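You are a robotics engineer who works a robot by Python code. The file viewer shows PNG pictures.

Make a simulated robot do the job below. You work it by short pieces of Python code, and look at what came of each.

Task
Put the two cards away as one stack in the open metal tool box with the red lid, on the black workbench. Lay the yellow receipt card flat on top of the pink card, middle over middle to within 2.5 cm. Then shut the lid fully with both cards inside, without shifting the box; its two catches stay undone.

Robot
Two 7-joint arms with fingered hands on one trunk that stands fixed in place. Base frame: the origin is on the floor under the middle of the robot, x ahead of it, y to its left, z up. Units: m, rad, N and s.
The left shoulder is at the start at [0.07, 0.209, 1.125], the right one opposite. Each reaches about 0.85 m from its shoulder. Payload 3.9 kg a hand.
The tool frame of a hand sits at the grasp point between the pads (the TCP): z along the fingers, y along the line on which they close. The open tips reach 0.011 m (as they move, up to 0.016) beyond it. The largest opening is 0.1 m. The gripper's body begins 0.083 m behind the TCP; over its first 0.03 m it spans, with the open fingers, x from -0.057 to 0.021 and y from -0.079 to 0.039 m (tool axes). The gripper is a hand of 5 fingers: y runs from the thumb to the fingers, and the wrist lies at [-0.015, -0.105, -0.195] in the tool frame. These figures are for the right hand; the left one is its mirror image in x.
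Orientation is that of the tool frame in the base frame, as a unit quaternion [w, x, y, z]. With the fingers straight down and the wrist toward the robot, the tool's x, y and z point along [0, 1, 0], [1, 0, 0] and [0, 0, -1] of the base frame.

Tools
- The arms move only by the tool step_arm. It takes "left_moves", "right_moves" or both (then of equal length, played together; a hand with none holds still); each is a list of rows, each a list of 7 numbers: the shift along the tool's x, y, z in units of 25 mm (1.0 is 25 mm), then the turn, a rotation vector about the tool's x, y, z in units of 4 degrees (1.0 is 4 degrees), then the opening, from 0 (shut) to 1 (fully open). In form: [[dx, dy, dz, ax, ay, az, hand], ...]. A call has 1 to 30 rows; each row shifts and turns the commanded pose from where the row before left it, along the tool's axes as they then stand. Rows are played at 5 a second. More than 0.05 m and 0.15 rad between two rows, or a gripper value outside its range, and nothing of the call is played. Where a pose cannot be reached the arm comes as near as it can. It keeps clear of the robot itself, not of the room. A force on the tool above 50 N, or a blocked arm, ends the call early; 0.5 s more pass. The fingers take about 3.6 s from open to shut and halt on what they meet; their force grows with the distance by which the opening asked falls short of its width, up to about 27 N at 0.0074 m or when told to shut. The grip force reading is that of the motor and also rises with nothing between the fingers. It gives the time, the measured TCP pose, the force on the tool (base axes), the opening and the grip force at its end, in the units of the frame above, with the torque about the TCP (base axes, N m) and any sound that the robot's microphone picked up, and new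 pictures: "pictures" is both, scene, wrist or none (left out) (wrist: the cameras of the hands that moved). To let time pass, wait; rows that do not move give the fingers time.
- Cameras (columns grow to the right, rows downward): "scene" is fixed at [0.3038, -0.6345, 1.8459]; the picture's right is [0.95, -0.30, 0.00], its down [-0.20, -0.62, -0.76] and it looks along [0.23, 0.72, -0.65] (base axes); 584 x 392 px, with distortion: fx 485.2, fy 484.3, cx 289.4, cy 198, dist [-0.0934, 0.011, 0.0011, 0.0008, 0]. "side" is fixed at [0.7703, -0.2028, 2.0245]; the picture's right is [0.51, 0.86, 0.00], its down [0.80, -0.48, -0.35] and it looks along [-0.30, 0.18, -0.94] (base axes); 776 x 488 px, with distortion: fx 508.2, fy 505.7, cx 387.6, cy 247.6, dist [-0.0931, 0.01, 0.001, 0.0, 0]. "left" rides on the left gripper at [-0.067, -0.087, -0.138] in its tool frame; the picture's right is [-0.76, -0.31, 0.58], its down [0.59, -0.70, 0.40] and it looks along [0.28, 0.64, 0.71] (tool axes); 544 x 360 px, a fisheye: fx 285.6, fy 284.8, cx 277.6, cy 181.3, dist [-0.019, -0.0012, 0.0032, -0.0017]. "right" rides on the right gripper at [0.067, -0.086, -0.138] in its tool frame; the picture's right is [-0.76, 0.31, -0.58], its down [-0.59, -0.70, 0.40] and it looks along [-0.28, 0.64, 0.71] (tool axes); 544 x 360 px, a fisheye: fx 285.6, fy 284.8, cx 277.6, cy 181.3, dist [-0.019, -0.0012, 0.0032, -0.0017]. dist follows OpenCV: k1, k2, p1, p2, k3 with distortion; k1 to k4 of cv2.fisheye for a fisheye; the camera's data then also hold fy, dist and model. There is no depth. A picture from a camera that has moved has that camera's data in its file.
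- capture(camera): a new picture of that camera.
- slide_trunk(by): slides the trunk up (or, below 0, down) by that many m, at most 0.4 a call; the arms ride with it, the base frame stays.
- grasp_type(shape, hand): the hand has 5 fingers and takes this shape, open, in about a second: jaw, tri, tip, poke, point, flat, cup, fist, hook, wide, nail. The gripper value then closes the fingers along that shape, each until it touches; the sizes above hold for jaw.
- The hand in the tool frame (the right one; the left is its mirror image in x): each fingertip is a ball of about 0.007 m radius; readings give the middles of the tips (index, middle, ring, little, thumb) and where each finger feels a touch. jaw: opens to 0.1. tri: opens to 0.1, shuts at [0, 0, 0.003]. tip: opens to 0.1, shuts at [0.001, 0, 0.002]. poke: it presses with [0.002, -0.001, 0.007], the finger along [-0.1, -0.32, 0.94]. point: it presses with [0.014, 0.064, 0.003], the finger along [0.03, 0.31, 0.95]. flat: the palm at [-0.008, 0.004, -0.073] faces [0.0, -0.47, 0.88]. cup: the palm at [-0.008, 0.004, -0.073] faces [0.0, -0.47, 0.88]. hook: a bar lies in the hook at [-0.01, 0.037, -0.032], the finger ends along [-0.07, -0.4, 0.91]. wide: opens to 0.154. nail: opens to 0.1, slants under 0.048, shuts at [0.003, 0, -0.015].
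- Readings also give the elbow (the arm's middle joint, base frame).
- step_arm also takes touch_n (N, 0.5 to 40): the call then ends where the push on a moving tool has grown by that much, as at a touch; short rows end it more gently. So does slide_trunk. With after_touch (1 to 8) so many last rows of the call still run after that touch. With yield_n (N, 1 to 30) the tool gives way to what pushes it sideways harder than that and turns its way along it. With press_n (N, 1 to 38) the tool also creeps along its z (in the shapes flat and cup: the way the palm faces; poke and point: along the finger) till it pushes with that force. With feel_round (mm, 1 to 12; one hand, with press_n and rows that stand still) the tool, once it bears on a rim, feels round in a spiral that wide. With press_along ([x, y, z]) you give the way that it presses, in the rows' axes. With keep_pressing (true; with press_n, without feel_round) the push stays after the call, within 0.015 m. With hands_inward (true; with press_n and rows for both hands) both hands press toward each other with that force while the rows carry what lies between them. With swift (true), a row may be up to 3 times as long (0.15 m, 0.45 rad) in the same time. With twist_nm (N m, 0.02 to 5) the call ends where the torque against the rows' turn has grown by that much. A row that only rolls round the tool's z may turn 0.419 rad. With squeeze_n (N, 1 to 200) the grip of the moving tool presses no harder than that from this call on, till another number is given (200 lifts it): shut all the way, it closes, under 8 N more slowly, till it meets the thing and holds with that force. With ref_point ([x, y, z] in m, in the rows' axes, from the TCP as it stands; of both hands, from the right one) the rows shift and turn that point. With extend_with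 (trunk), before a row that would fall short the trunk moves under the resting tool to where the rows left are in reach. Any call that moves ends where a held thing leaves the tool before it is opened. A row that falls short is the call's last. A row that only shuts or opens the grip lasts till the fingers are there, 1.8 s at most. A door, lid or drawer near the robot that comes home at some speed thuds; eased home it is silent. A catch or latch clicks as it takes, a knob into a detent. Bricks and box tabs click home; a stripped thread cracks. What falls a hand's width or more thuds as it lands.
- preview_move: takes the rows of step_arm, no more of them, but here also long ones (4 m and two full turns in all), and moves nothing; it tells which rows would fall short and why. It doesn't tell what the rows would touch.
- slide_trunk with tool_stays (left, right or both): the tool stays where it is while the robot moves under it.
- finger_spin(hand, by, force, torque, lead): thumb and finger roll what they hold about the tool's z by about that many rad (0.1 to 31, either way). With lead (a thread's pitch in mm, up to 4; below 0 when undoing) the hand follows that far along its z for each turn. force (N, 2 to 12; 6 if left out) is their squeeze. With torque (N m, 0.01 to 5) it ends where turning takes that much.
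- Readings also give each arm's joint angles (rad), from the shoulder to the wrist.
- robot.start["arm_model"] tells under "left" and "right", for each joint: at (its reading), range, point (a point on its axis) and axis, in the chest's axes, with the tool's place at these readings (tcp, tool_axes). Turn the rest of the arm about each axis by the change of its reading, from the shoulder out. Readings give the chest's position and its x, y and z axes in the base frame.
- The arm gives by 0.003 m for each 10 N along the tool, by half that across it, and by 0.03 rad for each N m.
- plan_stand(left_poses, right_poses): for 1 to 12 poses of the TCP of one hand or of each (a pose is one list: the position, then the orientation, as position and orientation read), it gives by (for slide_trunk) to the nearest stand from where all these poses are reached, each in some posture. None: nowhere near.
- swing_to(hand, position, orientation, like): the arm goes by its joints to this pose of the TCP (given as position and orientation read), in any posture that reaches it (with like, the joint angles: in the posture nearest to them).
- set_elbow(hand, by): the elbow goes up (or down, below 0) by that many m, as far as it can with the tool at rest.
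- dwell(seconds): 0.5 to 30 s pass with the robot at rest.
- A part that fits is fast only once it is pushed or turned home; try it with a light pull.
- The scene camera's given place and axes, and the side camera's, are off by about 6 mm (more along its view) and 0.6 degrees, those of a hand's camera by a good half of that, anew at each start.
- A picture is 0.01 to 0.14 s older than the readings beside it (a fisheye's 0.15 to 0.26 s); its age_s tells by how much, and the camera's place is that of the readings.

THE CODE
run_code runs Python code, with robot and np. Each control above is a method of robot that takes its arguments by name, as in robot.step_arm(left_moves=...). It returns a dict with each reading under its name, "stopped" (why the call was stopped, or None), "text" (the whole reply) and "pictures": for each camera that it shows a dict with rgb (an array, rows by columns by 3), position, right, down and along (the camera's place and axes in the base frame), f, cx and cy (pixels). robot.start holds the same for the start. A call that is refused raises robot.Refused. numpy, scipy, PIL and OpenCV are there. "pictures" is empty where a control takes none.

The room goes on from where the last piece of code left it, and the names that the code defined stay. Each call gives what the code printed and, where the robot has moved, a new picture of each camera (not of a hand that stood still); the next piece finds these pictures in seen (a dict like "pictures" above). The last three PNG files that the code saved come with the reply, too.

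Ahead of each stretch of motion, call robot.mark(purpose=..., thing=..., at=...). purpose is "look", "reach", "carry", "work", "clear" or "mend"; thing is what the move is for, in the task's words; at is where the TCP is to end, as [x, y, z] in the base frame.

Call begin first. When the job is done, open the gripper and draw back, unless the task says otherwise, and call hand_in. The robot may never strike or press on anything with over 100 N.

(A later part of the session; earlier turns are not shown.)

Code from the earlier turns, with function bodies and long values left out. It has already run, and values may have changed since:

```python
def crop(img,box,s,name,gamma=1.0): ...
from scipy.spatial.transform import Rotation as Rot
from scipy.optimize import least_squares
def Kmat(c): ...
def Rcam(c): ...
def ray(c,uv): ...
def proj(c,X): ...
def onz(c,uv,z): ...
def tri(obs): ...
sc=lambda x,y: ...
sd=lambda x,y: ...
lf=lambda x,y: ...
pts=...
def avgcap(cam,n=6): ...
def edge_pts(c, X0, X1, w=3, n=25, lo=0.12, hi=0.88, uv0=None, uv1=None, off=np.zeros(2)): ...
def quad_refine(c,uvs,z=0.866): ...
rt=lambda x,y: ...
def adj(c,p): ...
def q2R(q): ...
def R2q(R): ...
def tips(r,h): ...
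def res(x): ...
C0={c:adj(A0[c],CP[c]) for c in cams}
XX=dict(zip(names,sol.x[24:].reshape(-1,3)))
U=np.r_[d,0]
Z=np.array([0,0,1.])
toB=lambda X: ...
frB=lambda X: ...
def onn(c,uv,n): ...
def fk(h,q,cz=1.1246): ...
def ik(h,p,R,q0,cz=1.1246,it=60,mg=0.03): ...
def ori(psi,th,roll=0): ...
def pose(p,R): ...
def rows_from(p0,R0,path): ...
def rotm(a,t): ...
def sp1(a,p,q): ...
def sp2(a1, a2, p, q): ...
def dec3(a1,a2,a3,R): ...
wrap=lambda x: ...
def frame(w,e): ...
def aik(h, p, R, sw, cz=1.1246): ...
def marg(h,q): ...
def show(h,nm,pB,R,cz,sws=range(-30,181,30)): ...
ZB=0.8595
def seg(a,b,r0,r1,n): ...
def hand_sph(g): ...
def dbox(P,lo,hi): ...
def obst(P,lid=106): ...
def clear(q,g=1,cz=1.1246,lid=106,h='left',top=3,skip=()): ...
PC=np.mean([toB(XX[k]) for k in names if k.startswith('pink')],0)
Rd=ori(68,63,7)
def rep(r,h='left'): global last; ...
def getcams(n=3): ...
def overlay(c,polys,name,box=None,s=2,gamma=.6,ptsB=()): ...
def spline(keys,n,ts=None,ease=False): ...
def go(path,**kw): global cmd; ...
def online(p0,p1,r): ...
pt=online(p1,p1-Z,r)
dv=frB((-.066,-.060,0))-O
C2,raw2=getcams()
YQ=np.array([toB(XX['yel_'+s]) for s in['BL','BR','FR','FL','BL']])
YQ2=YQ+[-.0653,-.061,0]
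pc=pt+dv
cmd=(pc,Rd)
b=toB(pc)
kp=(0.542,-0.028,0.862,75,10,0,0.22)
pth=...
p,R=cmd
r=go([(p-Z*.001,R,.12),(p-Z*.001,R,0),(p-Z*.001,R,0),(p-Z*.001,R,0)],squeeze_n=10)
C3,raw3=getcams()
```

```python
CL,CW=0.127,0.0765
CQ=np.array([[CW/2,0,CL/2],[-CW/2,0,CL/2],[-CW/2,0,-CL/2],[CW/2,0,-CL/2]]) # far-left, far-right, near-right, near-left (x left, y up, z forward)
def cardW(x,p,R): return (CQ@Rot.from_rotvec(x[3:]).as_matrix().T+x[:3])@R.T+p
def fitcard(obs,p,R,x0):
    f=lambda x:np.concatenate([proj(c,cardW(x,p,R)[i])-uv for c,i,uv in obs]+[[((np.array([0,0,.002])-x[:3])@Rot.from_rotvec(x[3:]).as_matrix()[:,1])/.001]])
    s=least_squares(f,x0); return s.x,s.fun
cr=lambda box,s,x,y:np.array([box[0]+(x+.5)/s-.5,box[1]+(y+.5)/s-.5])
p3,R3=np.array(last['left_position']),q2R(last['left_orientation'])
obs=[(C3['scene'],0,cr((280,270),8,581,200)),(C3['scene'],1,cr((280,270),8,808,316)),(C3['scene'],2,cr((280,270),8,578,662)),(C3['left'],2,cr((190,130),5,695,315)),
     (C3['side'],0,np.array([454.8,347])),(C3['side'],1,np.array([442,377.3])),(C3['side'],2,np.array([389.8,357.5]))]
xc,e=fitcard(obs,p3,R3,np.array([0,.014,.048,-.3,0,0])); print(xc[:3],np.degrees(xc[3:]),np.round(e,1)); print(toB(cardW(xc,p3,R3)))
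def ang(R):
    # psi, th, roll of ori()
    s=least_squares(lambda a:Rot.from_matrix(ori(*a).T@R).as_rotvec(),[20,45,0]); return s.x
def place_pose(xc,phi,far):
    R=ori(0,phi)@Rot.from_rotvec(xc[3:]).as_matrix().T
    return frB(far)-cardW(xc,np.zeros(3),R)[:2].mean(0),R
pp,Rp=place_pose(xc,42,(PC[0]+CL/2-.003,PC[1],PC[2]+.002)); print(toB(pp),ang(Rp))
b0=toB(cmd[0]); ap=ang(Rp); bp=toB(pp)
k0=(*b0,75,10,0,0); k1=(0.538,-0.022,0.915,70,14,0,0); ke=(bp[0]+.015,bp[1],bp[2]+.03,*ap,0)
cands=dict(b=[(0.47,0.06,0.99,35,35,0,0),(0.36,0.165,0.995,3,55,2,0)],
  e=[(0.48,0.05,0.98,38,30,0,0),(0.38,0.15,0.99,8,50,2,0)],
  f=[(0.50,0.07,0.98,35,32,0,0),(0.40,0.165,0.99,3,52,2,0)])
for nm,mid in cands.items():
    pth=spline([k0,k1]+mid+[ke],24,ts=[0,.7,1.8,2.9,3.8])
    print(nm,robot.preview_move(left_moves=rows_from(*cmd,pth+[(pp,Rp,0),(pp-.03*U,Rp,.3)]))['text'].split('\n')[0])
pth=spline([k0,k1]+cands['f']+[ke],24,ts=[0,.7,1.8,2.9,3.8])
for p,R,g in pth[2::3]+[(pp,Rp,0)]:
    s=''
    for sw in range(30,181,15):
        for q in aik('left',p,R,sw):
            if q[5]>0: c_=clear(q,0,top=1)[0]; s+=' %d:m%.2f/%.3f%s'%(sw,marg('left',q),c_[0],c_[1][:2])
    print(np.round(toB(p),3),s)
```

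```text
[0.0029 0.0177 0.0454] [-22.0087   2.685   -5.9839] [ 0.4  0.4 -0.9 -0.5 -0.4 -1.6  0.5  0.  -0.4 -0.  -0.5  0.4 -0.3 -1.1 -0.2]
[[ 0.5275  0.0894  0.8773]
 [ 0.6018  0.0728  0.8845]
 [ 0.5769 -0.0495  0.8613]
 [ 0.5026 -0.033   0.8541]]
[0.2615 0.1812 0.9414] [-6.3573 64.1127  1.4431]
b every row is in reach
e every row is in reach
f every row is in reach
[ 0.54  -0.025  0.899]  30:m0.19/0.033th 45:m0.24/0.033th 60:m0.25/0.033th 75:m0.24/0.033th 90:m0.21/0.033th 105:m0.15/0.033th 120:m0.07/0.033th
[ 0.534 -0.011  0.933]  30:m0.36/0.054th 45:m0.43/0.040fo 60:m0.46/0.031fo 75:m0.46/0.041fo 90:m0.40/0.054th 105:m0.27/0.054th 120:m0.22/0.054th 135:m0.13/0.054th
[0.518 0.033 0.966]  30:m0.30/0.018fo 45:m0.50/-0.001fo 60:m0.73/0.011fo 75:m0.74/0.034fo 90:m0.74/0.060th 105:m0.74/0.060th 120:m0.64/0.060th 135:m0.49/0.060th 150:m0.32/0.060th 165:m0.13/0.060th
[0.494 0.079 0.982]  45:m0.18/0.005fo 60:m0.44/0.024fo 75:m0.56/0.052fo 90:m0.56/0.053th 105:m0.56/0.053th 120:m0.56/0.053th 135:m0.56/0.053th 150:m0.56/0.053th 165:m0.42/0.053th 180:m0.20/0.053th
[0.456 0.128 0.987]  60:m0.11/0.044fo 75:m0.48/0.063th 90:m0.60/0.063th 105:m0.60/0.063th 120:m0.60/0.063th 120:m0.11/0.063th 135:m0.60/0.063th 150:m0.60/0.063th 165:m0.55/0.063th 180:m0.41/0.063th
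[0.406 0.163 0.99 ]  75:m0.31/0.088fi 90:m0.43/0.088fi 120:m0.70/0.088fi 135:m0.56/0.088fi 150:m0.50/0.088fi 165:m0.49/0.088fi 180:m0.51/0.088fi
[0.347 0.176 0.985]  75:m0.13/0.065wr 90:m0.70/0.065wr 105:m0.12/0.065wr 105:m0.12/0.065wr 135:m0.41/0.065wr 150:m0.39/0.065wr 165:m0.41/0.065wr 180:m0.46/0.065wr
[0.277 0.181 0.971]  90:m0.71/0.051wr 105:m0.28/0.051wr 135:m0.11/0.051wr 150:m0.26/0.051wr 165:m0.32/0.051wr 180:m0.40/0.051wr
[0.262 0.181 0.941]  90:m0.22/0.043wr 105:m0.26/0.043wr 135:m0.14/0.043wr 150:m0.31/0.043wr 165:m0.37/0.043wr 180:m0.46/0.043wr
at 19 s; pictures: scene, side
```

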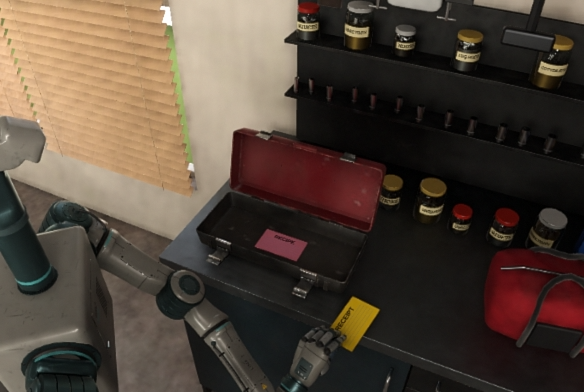

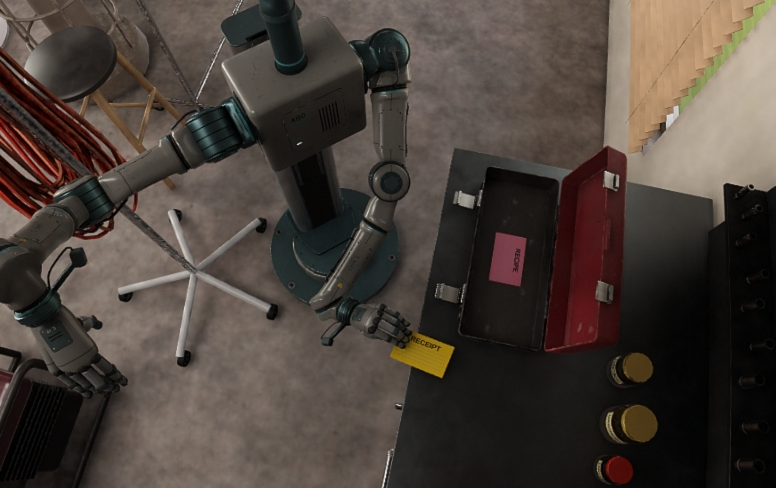

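```python
k1=(0.538,-0.024,0.925,69,16,0,0); ke=(bp[0]+.012,bp[1],bp[2]+.03,-4,ap[1],ap[2],0)
pth=spline([k0,k1,(0.505,0.055,0.995,36,35,0,0),(0.40,0.162,1.005,4,53,2,0),ke],24,ts=[0,.8,1.9,2.95,3.85],ease=True)
txt=robot.preview_move(left_moves=rows_from(*cmd,pth+[(pp,Rp,0),(pp-.03*U,Rp,.3)]))['text'].split('\n')[0]; print(txt)
cc=min(min(d.min() for d in obst(toB(cardW(xc,p,R))).values()) for p,R,g in pth[4:]); print('card clearance',cc)
worst=min(clear(q,0,top=1)[0] for p,R,g in pth[4:] for sw in(60,75,90,120) for q in aik('left',p,R,sw) if q[5]>0); print(worst)
if txt.startswith('every') and cc>.02 and worst[0]>.025:
    robot.mark(purpose='carry',thing='yellow receipt card',at=[float(v) for v in pp])
    r=go(pth); print(r['left_fingertips'])
```

```text
every row is in reach
card clearance 0.023805758521528046
(0.014, 'fore', 'catch')
at 19 s; pictures: scene, side
```

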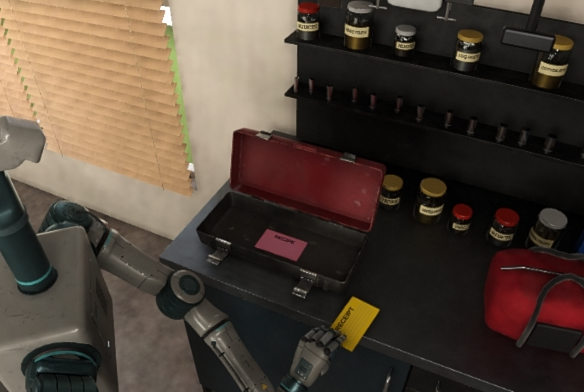

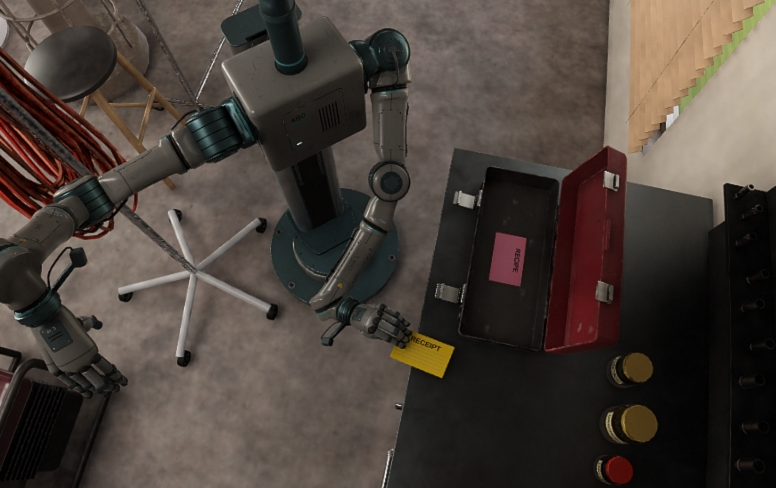

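```python
qn=np.array(last['left_joint angles'])
print('sw now',min((np.abs(q-qn).max(),sw) for sw in range(30,140,3) for q in aik('left',p3,R3,sw,1.1222)))
opts={}
for nm,(a,b_,c) in dict(g=((0.542,-0.022,0.935,68,24,0,0),(0.52,0.06,1.01,38,42,0,0),(0.41,0.162,1.01,4,55,2,0)),
   h=((0.545,-0.02,0.94,70,20,0,0),(0.525,0.06,1.02,40,38,0,0),(0.41,0.165,1.02,4,54,2,0)),
   i=((0.548,-0.02,0.94,70,26,0,0),(0.535,0.07,1.02,38,40,0,0),(0.41,0.168,1.02,3,53,2,0)),
   j=((0.548,-0.02,0.95,70,22,0,0),(0.535,0.06,1.035,40,36,0,0),(0.41,0.165,1.03,4,53,2,0))).items():
    pth=spline([k0,a,b_,c,ke],24,ts=[0,.85,1.9,2.95,3.85],ease=True); opts[nm]=pth
    txt=robot.preview_move(left_moves=rows_from(*cmd,pth+[(pp,Rp,0),(pp-.03*U,Rp,.3)]))['text'].split('\n')[0]
    rw=np.array(rows_from(*cmd,pth))
    print(nm,txt[:110],[(sw,min(clear(q,0,top=1)[0] for p,R,g in pth[4:16] for q in aik('left',p,R,sw) if q[5]>0)) for sw in(45,60,75)],np.linalg.norm(rw[:,:3],axis=1).max(),np.linalg.norm(rw[:,3:6],axis=1).max())
```

```text
sw now (np.float64(0.014159490109754369), 75)
g every row is in reach [(45, (0.014, 'fore', 'catch')), (60, (0.021, 'fore', 'catch')), (75, (0.036, 'thumb', 'bench'))] 1.5663670885420624 2.509749635686991
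h every row is in reach [(45, (0.015, 'fore', 'catch')), (60, (0.02, 'fore', 'catch')), (75, (0.038, 'thumb', 'bench'))] 1.6450611385720249 2.724901395347448
i every row is in reach [(45, (0.014, 'fore', 'catch')), (60, (0.023, 'fore', 'catch')), (75, (0.038, 'thumb', 'bench'))] 1.6912953561944326 2.60080338535402
j every row is in reach [(45, (0.017, 'fore', 'catch')), (60, (0.023, 'fore', 'catch')), (75, (0.043, 'thumb', 'bench'))] 1.7456549077165446 2.7501003359893224
at 19 s; pictures: scene, side
```

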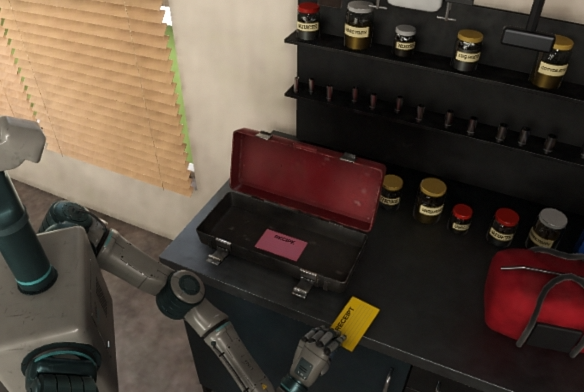

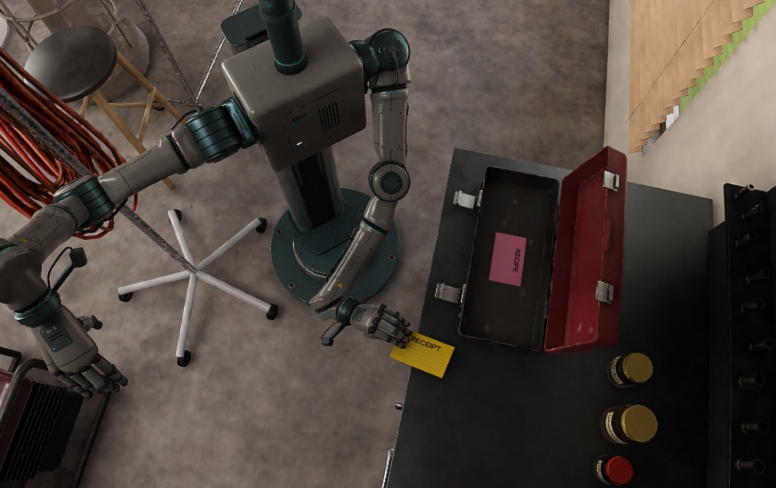

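```python
pth=spline([k0,(0.548,-0.02,0.94,69,26,0,0),(0.53,0.07,1.02,38,41,0,0),(0.41,0.168,1.02,4,54,2,0),ke],29,ts=[0,.8,1.95,3.1,3.95],ease=True)
rw=np.array(rows_from(*cmd,pth)); print(np.linalg.norm(rw[:,:3],axis=1).max(),np.linalg.norm(rw[:,3:6],axis=1).max())
txt=robot.preview_move(left_moves=rows_from(*cmd,pth+[(pp-.03*U,Rp,.3)]))['text'].split('\n')[0]; print(txt)
if txt.startswith('every'):
    robot.mark(purpose='carry',thing='yellow receipt card',at=[float(v) for v in pp])
    r=go(pth); print(r['left_fingertips'])
```

```text
1.2582335442523862 1.9113254126253123
every row is in reach
t 26.6 stop None tcpB [0.2746 0.1836 0.9682] psi -4.2 th 64.6 xz -0.003
 F_B [0.2948 0.416  0.4   ] M_B [-0.0497 -0.0057  0.    ] w 0.001 ff 10.0 q [2.723, 0.791, -0.131, 1.806, 0.99, -0.738, -1.878] elb [-0.1042  0.0262  1.295 ] chest [0.0004, 0.0004, 1.1235]
 tipsB [[0.2802, 0.1781, 0.9687], [0.2812, 0.1938, 0.9676], [0.2788, 0.211, 0.9694], [0.2797, 0.2253, 0.9828], [0.2687, 0.1845, 0.9643]]
 other {'left_touch': [[-0.006, 0.002, 0.0025], [0.011, -0.0011, 0.0027], [0.0265, -0.0048, 0.0012], None, [0.0005, -0.0023, 0.0018]], "left joints allow a turn about the tool's z of": [3.665, -6.283]}
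[[-0.0051, 0.0056, 0.0021], [0.0107, 0.005, 0.003], [0.0276, 0.0025, -0.0002], [0.0419, 0.0081, -0.0124], [0.0005, -0.0071, 0.001]]
at 27 s; pictures: scene, left, side
```

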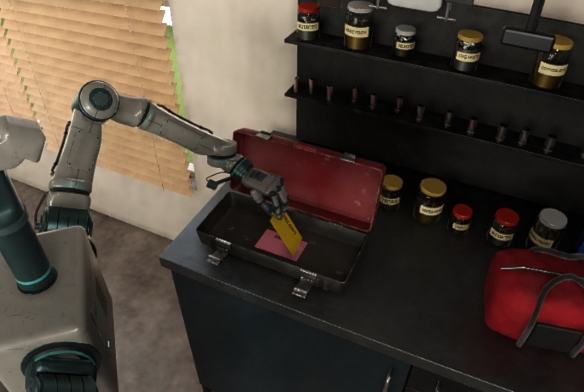

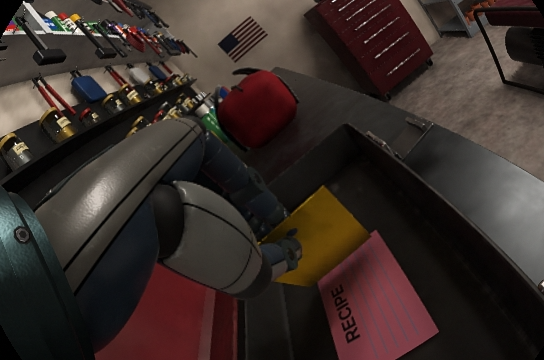

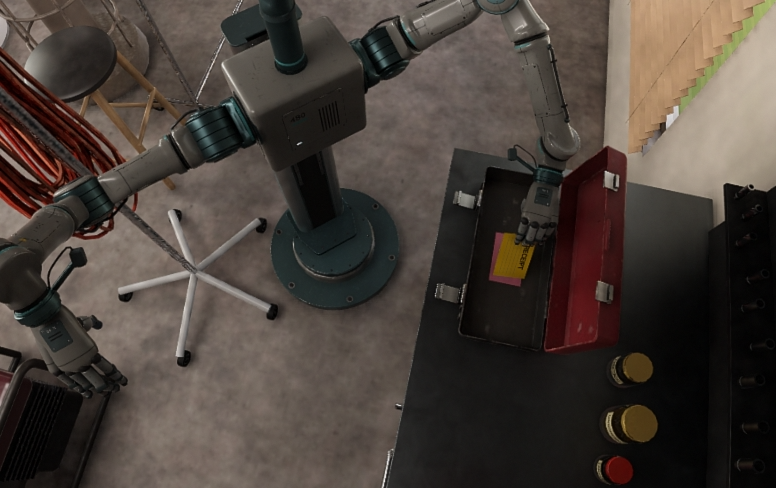

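```python
C4,raw4=getcams(); p4,R4=np.array(last['left_position']),q2R(last['left_orientation'])
PQ=np.array([toB(XX['pink_'+s]) for s in['BL','BR','FR','FL','BL']])
YW=toB(cardW(xc,p4,R4))[[0,1,2,3,0]]
overlay(C4['left'],[YW,PQ],'a.png',box=(230,160,460,360),s=5)
overlay(C4['scene'],[YW,PQ],'b.png',box=(230,180,330,275),s=10)
overlay(C4['side'],[YW,PQ],'c.png',box=(470,205,570,300),s=10)
```

```text
at 27 s; pictures: a.png, b.png, c.png
```

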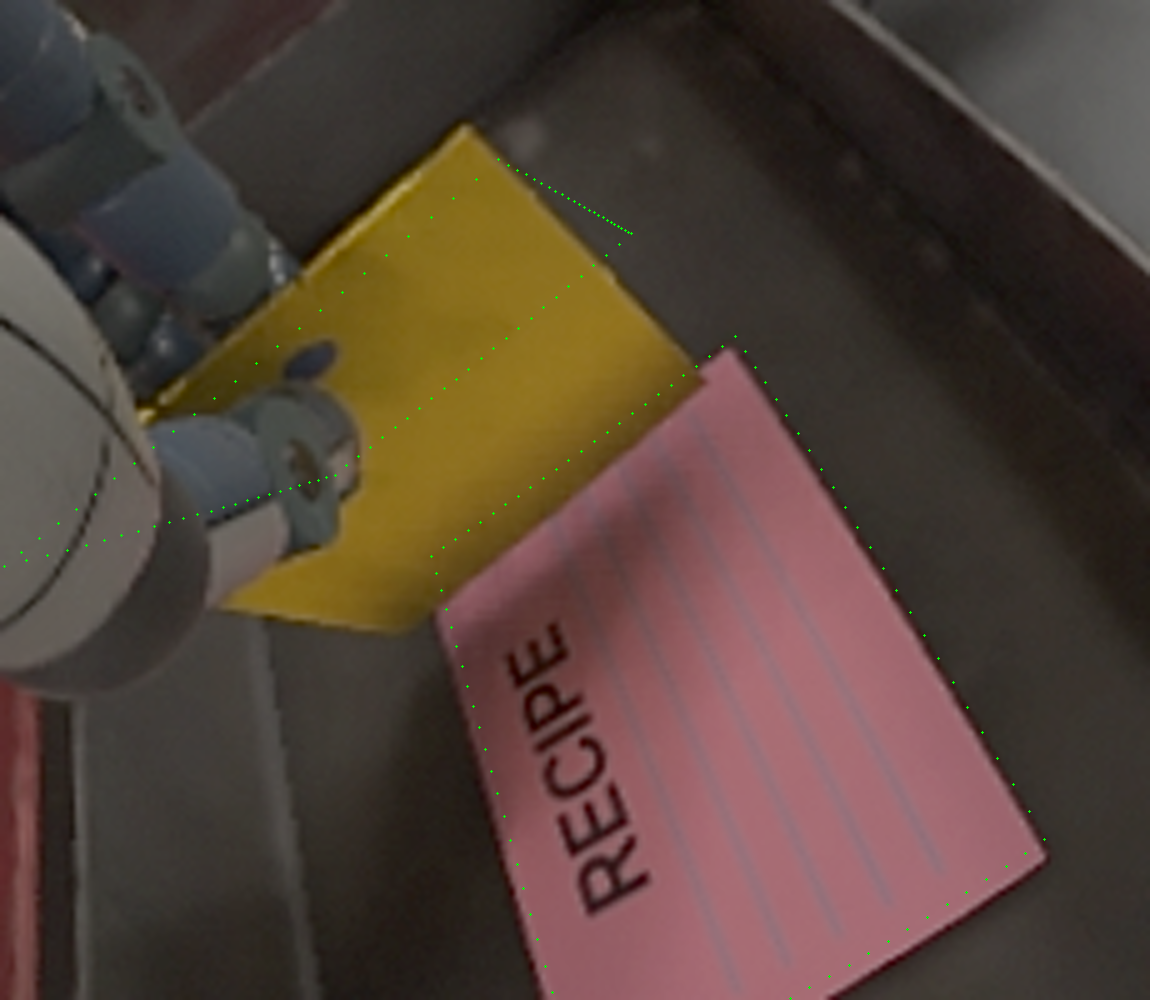

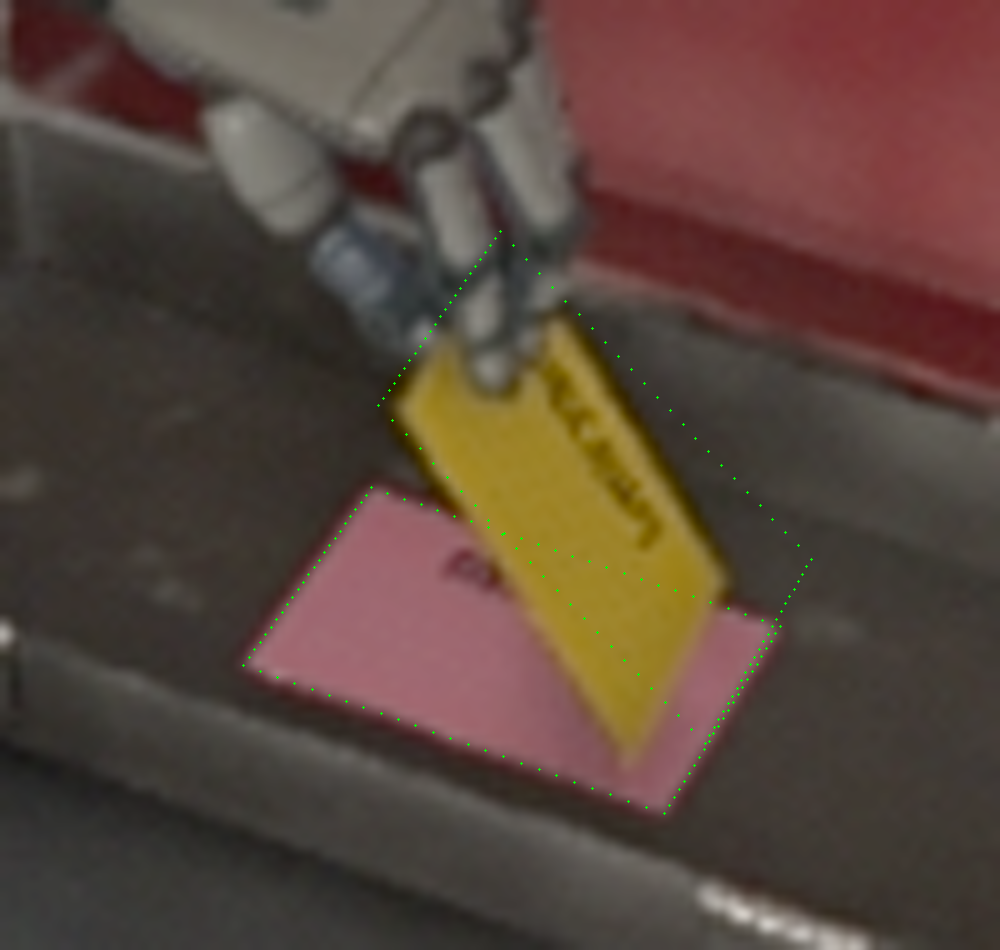

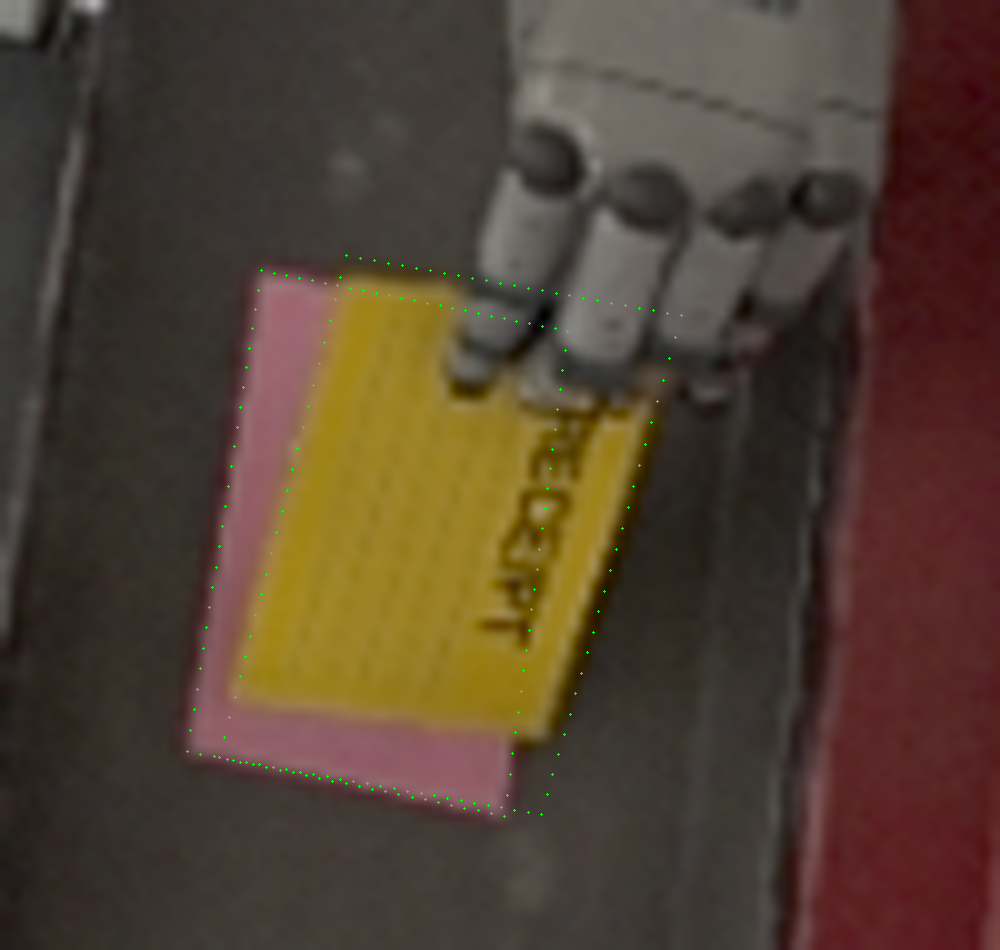

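```python
a=lambda x,y:cr((230,160),5,x,y); b=lambda x,y:cr((230,180),10,x,y); c=lambda x,y:cr((470,205),10,x,y)
obs=[(C4['left'],2,a(467,122)),(C4['left'],1,a(706,380)),(C4['left'],0,a(403,634)),
     (C4['scene'],2,b(388,408)),(C4['scene'],1,b(630,771)),(C4['scene'],0,b(730,583)),
     (C4['side'],2,c(345,268)),(C4['side'],1,c(230,701)),(C4['side'],0,c(549,742))]
xc,e=fitcard(obs,p4,R4,xc); print(xc[:3],np.degrees(xc[3:]),np.round(e,1)); print(toB(cardW(xc,p4,R4)))
print('card ang',ang(R4@Rot.from_rotvec(xc[3:]).as_matrix()))
print('pink by wrist',toB(onz(C4['left'],np.array([a(730,346),a(1049,857),a(436,612)]),PC[2])))
for k,uv in[('pink_FR',a(730,346)),('pink_FL',a(1049,857))]:
    X,e=tri([(C4['left'],uv)]+[(C0[c_],v) for c_,v in pts[k].items()]); print(k,toB(X),e)
print('cmd',toB(cmd[0]),ang(cmd[1]),'meas',toB(p4),ang(R4))
for phi in[35,40,45,50]:
    pp,Rp=place_pose(xc,phi,(PC[0]+CL/2-.003,PC[1],PC[2]+.002)); print(phi,toB(pp),ang(Rp),[clear(q,.3,top=3) for q in aik('left',pp,Rp,150)][:1])
```

```text
[0.0045 0.0037 0.0493] [-4.9264  4.1024 -9.4385] [ 0.3  0.4  0.4 -0.3  0.2 -0.6  1.4 -0.2  0.3 -1.2 -0.8 -1.2  0.2  1.1  0.4 -0.3  0.2 -1.  -0.1]
[[0.3272 0.2266 0.8698]
 [0.3352 0.1506 0.871 ]
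 [0.2715 0.1456 0.9808]
 [0.2635 0.2217 0.9795]]
card ang [ 6.0343 59.8069 -0.9379]
pink by wrist [[0.3468 0.1443 0.8638]
 [0.2173 0.1429 0.8638]
 [0.3329 0.2217 0.8638]]
pink_FR [0.3481 0.1431 0.8632] [array([ 0.8, -1.1]), array([-0., -0.]), array([0.4, 0.2]), array([-0.2,  0.3])]
pink_FL [0.2194 0.1429 0.862 ] [array([-0.6, -1.5]), array([-0. ,  0.1]), array([-0.,  0.]), array([-0.5,  0.5])]
cmd [0.2735 0.1812 0.9714] [-4.     64.1127  1.4431] meas [0.2746 0.1836 0.9682] [-4.2257 64.6474 -0.1678]
35 [0.252  0.1803 0.9308] [-9.0177 40.3322  4.9733] [[(0.009, 'wrist', 'lwall'), (0.01, 'wrist', 'lid'), (0.014, 'cam', 'lwall')]]
40 [0.258  0.1803 0.9386] [-9.4127 45.2834  4.1721] [[(0.014, 'wrist', 'lid'), (0.026, 'fore', 'lid'), (0.032, 'wrist', 'lwall')]]
45 [0.2647 0.1803 0.9459] [-9.7366 50.2243  3.3399] [[(0.019, 'wrist', 'lid'), (0.031, 'fore', 'lid'), (0.05, 'palm', 'lid')]]
50 [0.272  0.1803 0.9525] [-9.9873 55.1567  2.483 ] [[(0.026, 'wrist', 'lid'), (0.038, 'fore', 'lid'), (0.054, 'palm', 'lid')]]
at 27 s; pictures: none, as the robot has not moved
```

```python
def fall(phi0,mu,dt=1e-4):
    h=CL/2; I=CL**2/12; ph=np.radians(phi0); x=-h*np.cos(ph); v=np.zeros(3); z=h*np.sin(ph)
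    Mi=np.array([1,1,1/I])
    while ph>0:
        v[1]-=9.81*dt; Jn=np.array([0,1,-h*np.cos(ph)]); Jt=np.array([1,0,-h*np.sin(ph)]); ln=lt=0
        for _ in range(12):
            d=max(-ln,-(Jn@v)/(Jn@(Mi*Jn))); ln+=d; v+=Mi*Jn*d
            d=np.clip(lt-(Jt@v)/(Jt@(Mi*Jt)),-mu*ln,mu*ln)-lt; lt+=d; v+=Mi*Jt*d
        x+=v[0]*dt; ph+=v[2]*dt
    vx=max(0,abs(v[0])-mu*abs(v[1])); x+=np.sign(v[0])*vx**2/(2*mu*9.81)
    return round((x+h)*1000,1)
for ph in[35,45,55]: print(ph,[fall(ph,mu,4e-4) for mu in(.15,.3,.45,.6,.9)])
qn=np.array(last['left_joint angles']); x_,R_,P_,A_=fk('left',qn,1.1235); W=toB(P_[5]); print('wrist',W)
t=np.linspace(0,2*np.pi,13)
ring=[W+.062*np.array([np.cos(a_),np.sin(a_),0]) for a_ in t]
overlay(C4['side'],[ring],'a.png',box=(490,80,650,260),s=6,ptsB=[W])
overlay(C4['scene'],[],'b.png',box=(150,90,320,230),s=6,ptsB=[W])
```

```text
35 [np.float64(9.0), np.float64(6.1), np.float64(2.8), np.float64(-0.1), np.float64(-1.0)]
45 [np.float64(14.9), np.float64(10.1), np.float64(3.8), np.float64(-2.3), np.float64(-1.9)]
55 [np.float64(21.5), np.float64(13.0), np.float64(-0.7), np.float64(-3.4), np.float64(-2.9)]
wrist [0.098  0.2131 1.0991]
at 27 s; pictures: a.png, b.png
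```

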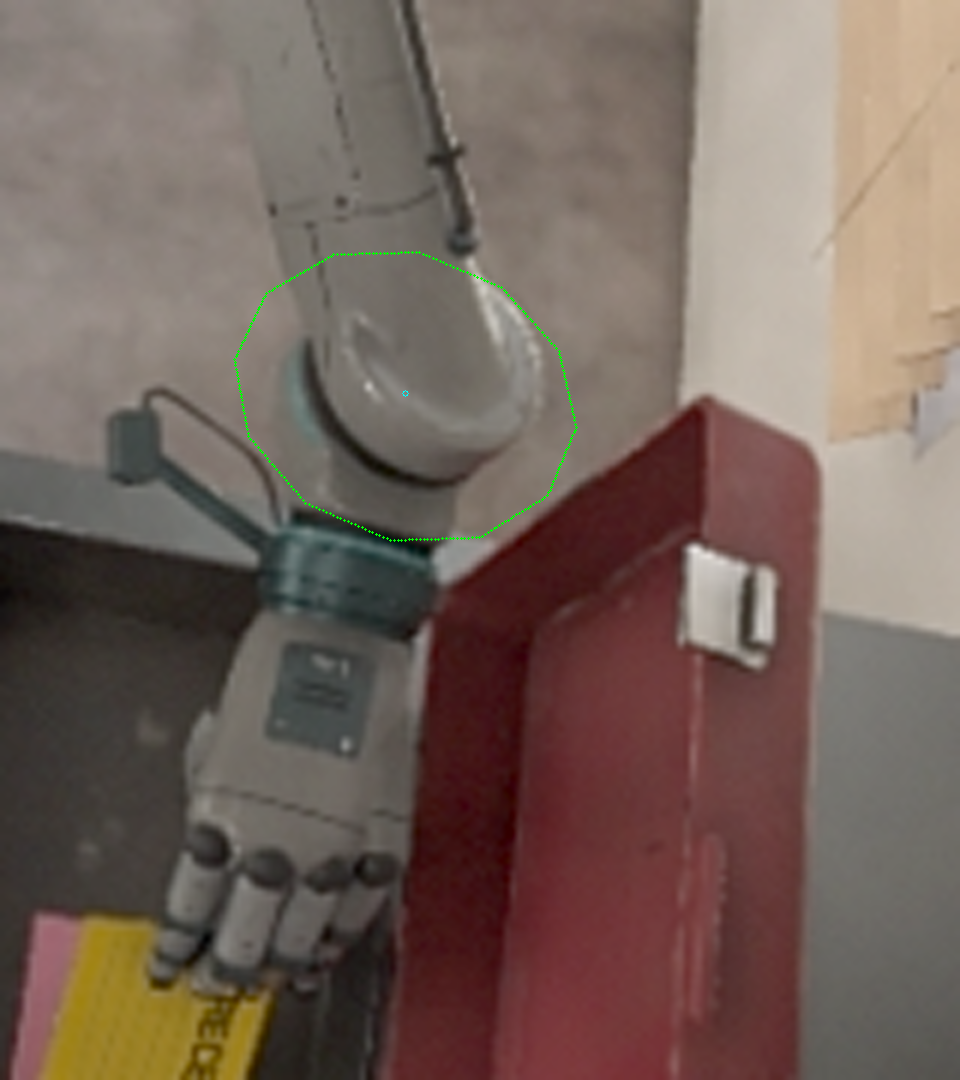

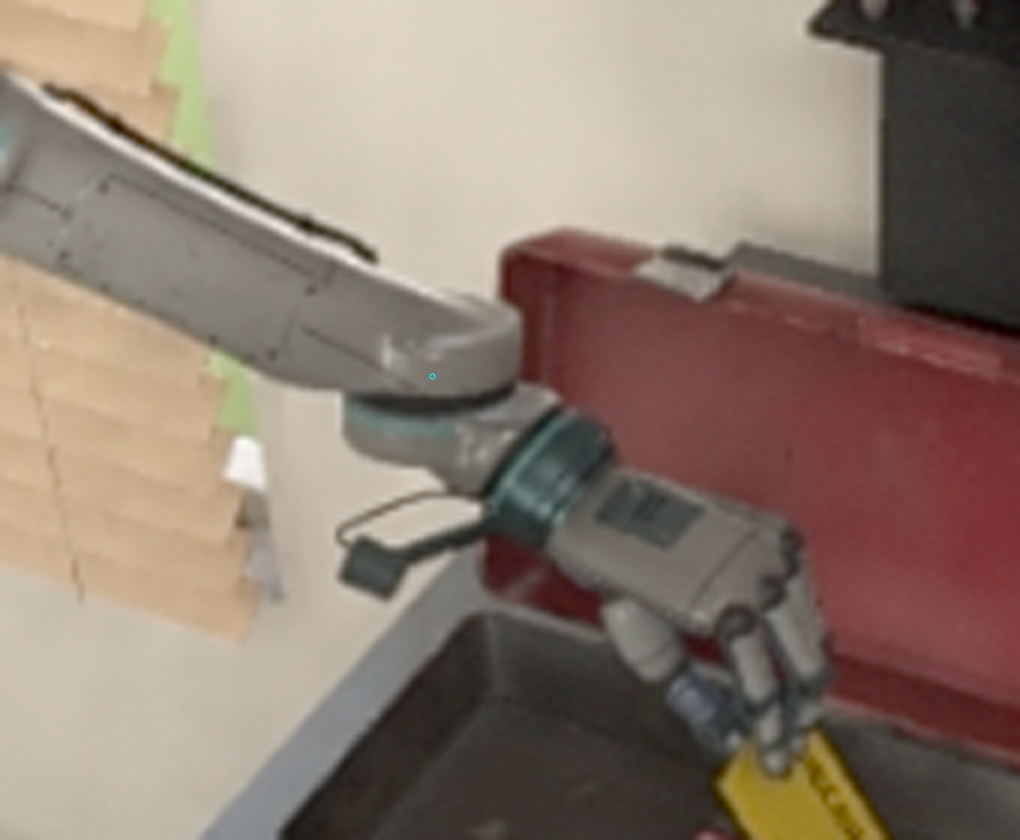

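```python
Rt=ori(1.5,47)@Rot.from_rotvec(xc[3:]).as_matrix().T
ptg=frB((PC[0]+CL/2-.004,PC[1]+.001,PC[2]+.002))-cardW(xc,np.zeros(3),Rt)[:2].mean(0)
pcm=ptg+0.7*(cmd[0]-p4); Rcm=Rot.from_rotvec(0.6*Rot.from_matrix(cmd[1]@R4.T).as_rotvec()).as_matrix()@Rt
pth=spline([(*toB(cmd[0]),*ang(cmd[1]),0),(*toB(pcm),*ang(Rcm),0)],6,ease=True)
print(toB(pcm),ang(Rcm))
txt=robot.preview_move(left_moves=rows_from(*cmd,pth+[(pcm-.03*U+.01*Z,Rcm,.3)]))['text'].split('\n')[0]; print(txt)
if txt.startswith('every'):
    robot.mark(purpose='carry',thing='yellow receipt card',at=[float(v) for v in ptg])
    r=go(pth); print(r['left_fingertips'])
    C5,raw5=getcams(); p5,R5=np.array(last['left_position']),q2R(last['left_orientation'])
    YW=toB(cardW(xc,p5,R5))[[0,1,2,3,0]]; print(YW)
    overlay(C5['left'],[YW,PQ],'a.png',box=(230,160,490,360),s=4)
    overlay(C5['scene'],[YW,PQ],'b.png',box=(230,180,330,275),s=10)
    overlay(C5['side'],[YW,PQ],'c.png',box=(470,205,570,300),s=10)
```

```text
[0.2658 0.1776 0.9508] [-8.1987 51.9479  3.987 ]
every row is in reach
t 28.3 stop None tcpB [0.2668 0.1808 0.9501] psi -8.1 th 52.5 xz 0.040
 F_B [-0.0969 -0.9168  0.3   ] M_B [0.0214 0.0065 0.    ] w 0.0058 ff 10.5 q [2.649, 1.051, -0.075, 1.777, 0.991, -0.853, -2.073] elb [-0.1508  0.0494  1.2365] chest [0.0004, 0.0004, 1.1235]
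 tipsB [[0.2721, 0.1748, 0.9509], [0.2741, 0.1905, 0.9512], [0.2727, 0.2068, 0.952], [0.2716, 0.2218, 0.9666], [0.262, 0.1822, 0.945]]
 other {'left_touch': [[-0.007, 0.001, 0.0023], [0.0103, 0.0002, 0.0041], [0.0256, -0.0028, 0.001], None, [-0.0003, -0.0017, 0.002]], "left joints allow a turn about the tool's z of": [3.316, -0.524]}
[[-0.0051, 0.0054, 0.0029], [0.0107, 0.005, 0.003], [0.0267, 0.0022, 0.0006], [0.0419, 0.0081, -0.0124], [0.0005, -0.0071, 0.001]]
[[0.3421 0.221  0.8663]
 [0.3444 0.1446 0.8672]
 [0.2585 0.143  0.9607]
 [0.2562 0.2195 0.9598]
 [0.3421 0.221  0.8663]]
at 28 s; pictures: scene, left, side, a.png, b.png, c.png
```

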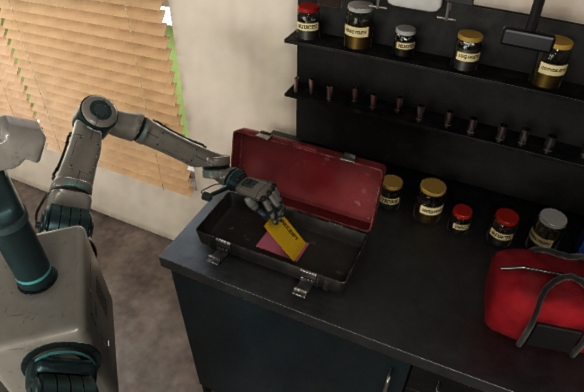

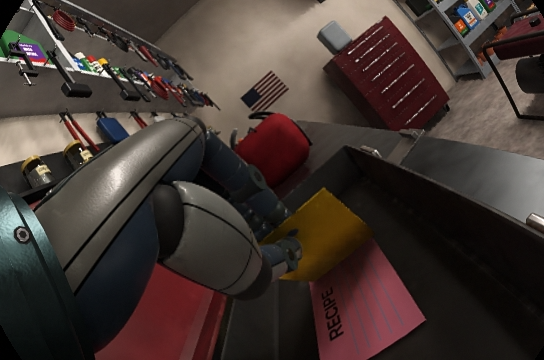

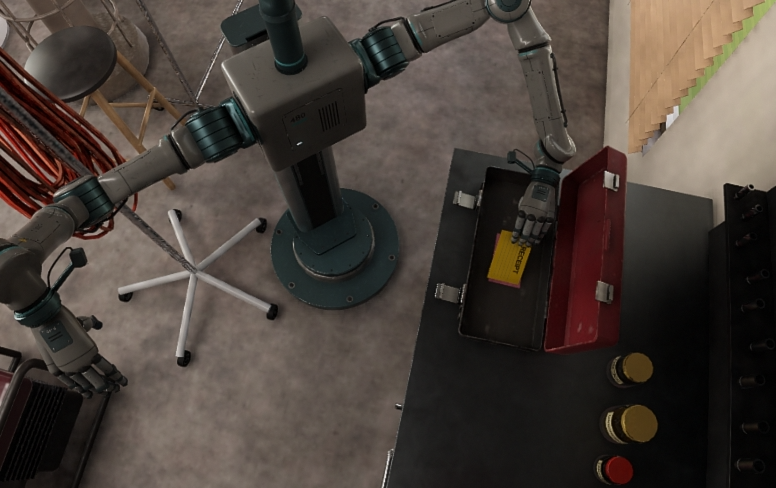

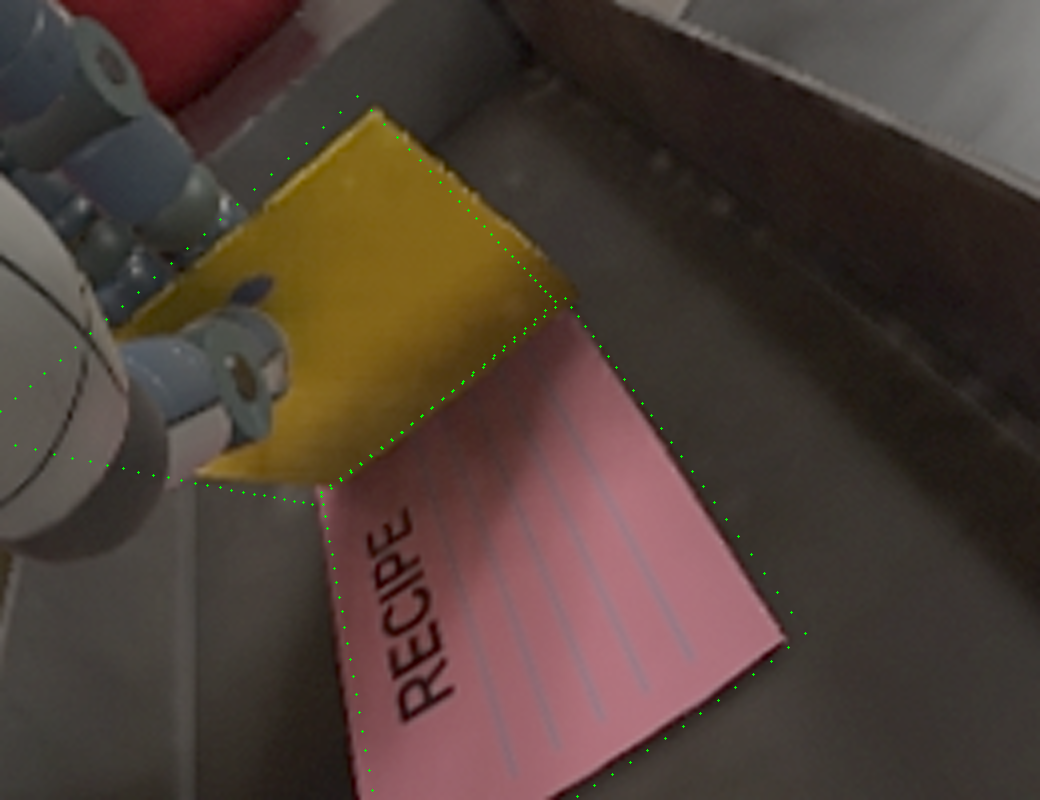

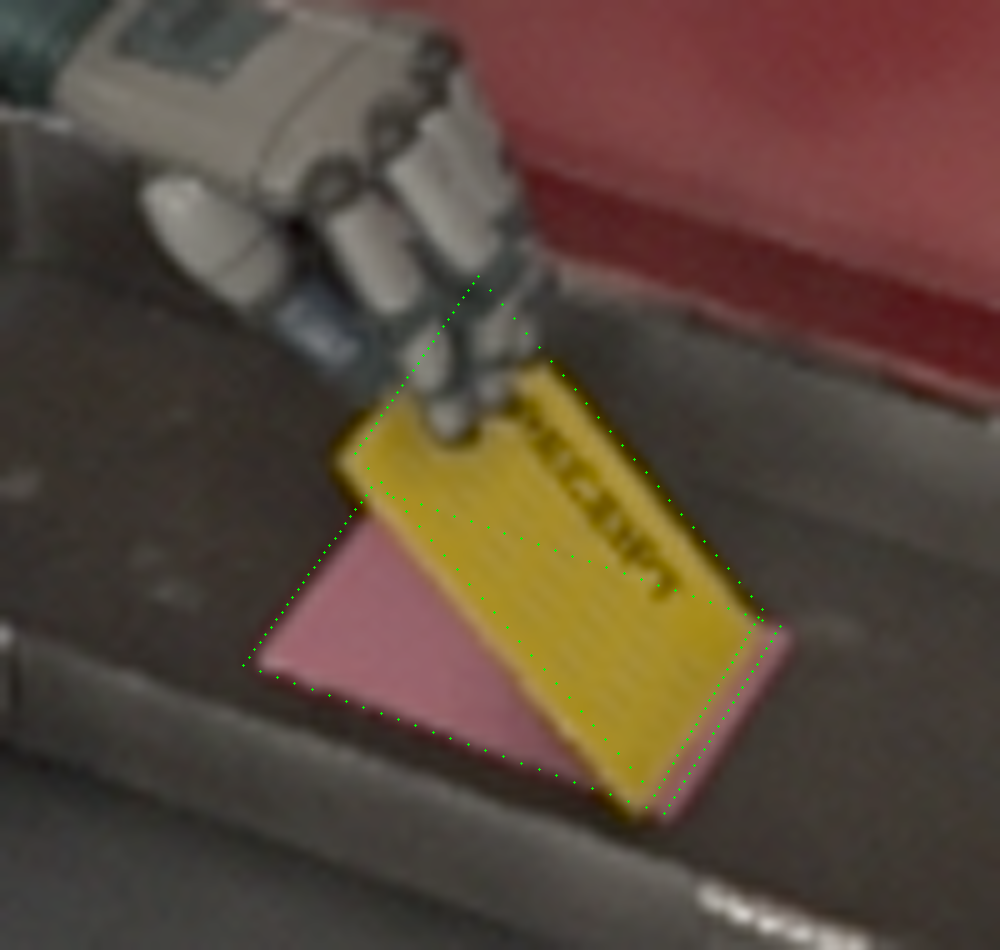

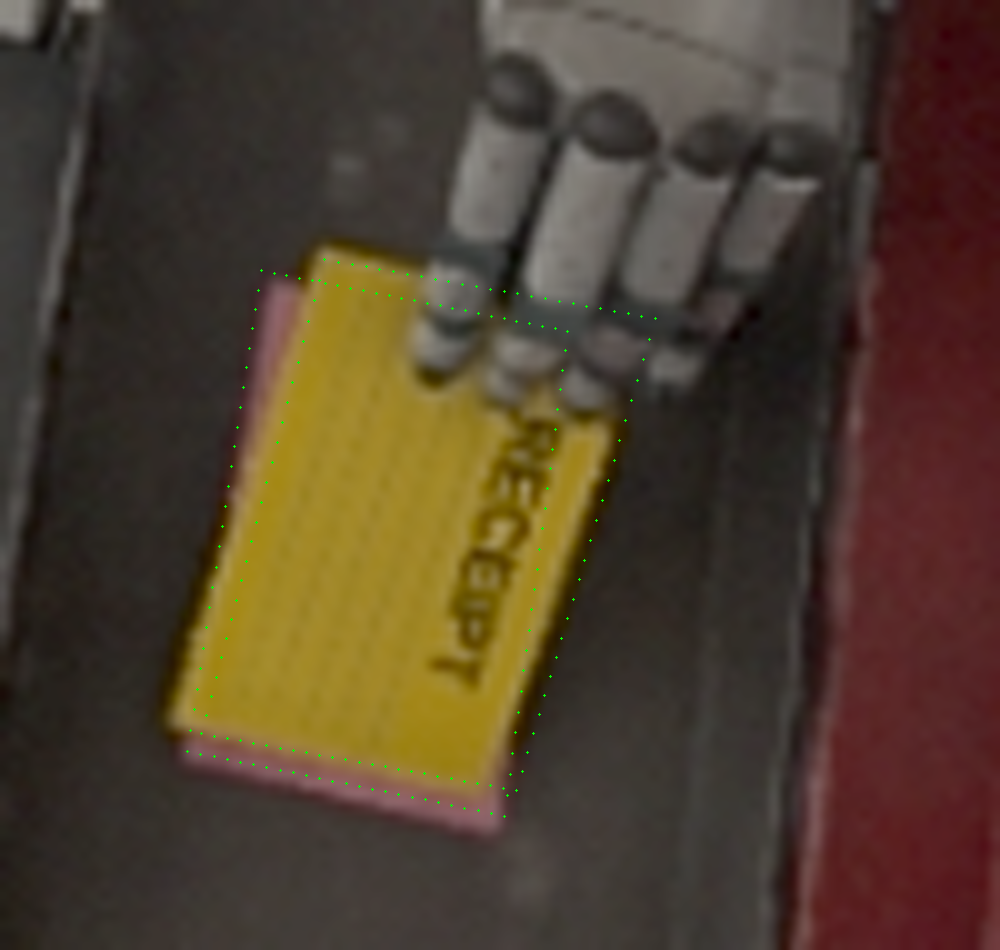

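```python
p,R=cmd; yv=R[:,1]
pth=[(p,R,.07),(p,R,.12),(p+.001*yv,R,.14)]
for g,du,dz in[(.17,-.007,-.001),(.20,-.010,.002),(.23,-.014,.004),(.26,-.019,.004),(.29,-.025,.002),(.32,-.032,0),(.35,-.040,0),(.38,-.046,0)]:
    pth.append((p+du*U+dz*Z+.05*g*yv,R,g))
txt=robot.preview_move(left_moves=rows_from(*cmd,pth))['text'].split('\n')[0]; print(txt)
if txt.startswith('every'):
    robot.mark(purpose='clear',thing='yellow receipt card',at=[float(v) for v in pth[-1][0]])
    r=go(pth)
    C6,raw6=getcams()
    overlay(C6['left'],[PQ],'a.png',box=(230,160,490,360),s=4)
    overlay(C6['scene'],[PQ],'b.png',box=(230,180,330,275),s=10)
    overlay(C6['side'],[PQ],'c.png',box=(470,205,570,300),s=10)
```

```text
every row is in reach
t 31.4 stop None tcpB [0.2364 0.1787 0.9602] psi -8.5 th 52.3 xz 0.041
 F_B [0.4281 0.1293 0.5   ] M_B [ 0.0137 -0.0145  0.    ] w 0.0383 ff 0.1 q [2.838, 1.056, -0.26, 1.82, 0.962, -0.915, -2.028] elb [-0.1681  0.0299  1.2473] chest [0.0004, 0.0003, 1.1235]
 tipsB [[0.2578, 0.1685, 0.9728], [0.2602, 0.185, 0.9735], [0.2617, 0.2015, 0.9774], [0.2579, 0.2175, 0.9889], [0.2171, 0.1822, 0.9425]]
 other {"left joints allow a turn about the tool's z of": [3.316, -6.109]}
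at 31 s; pictures: scene, left, side, a.png, b.png, c.png
```

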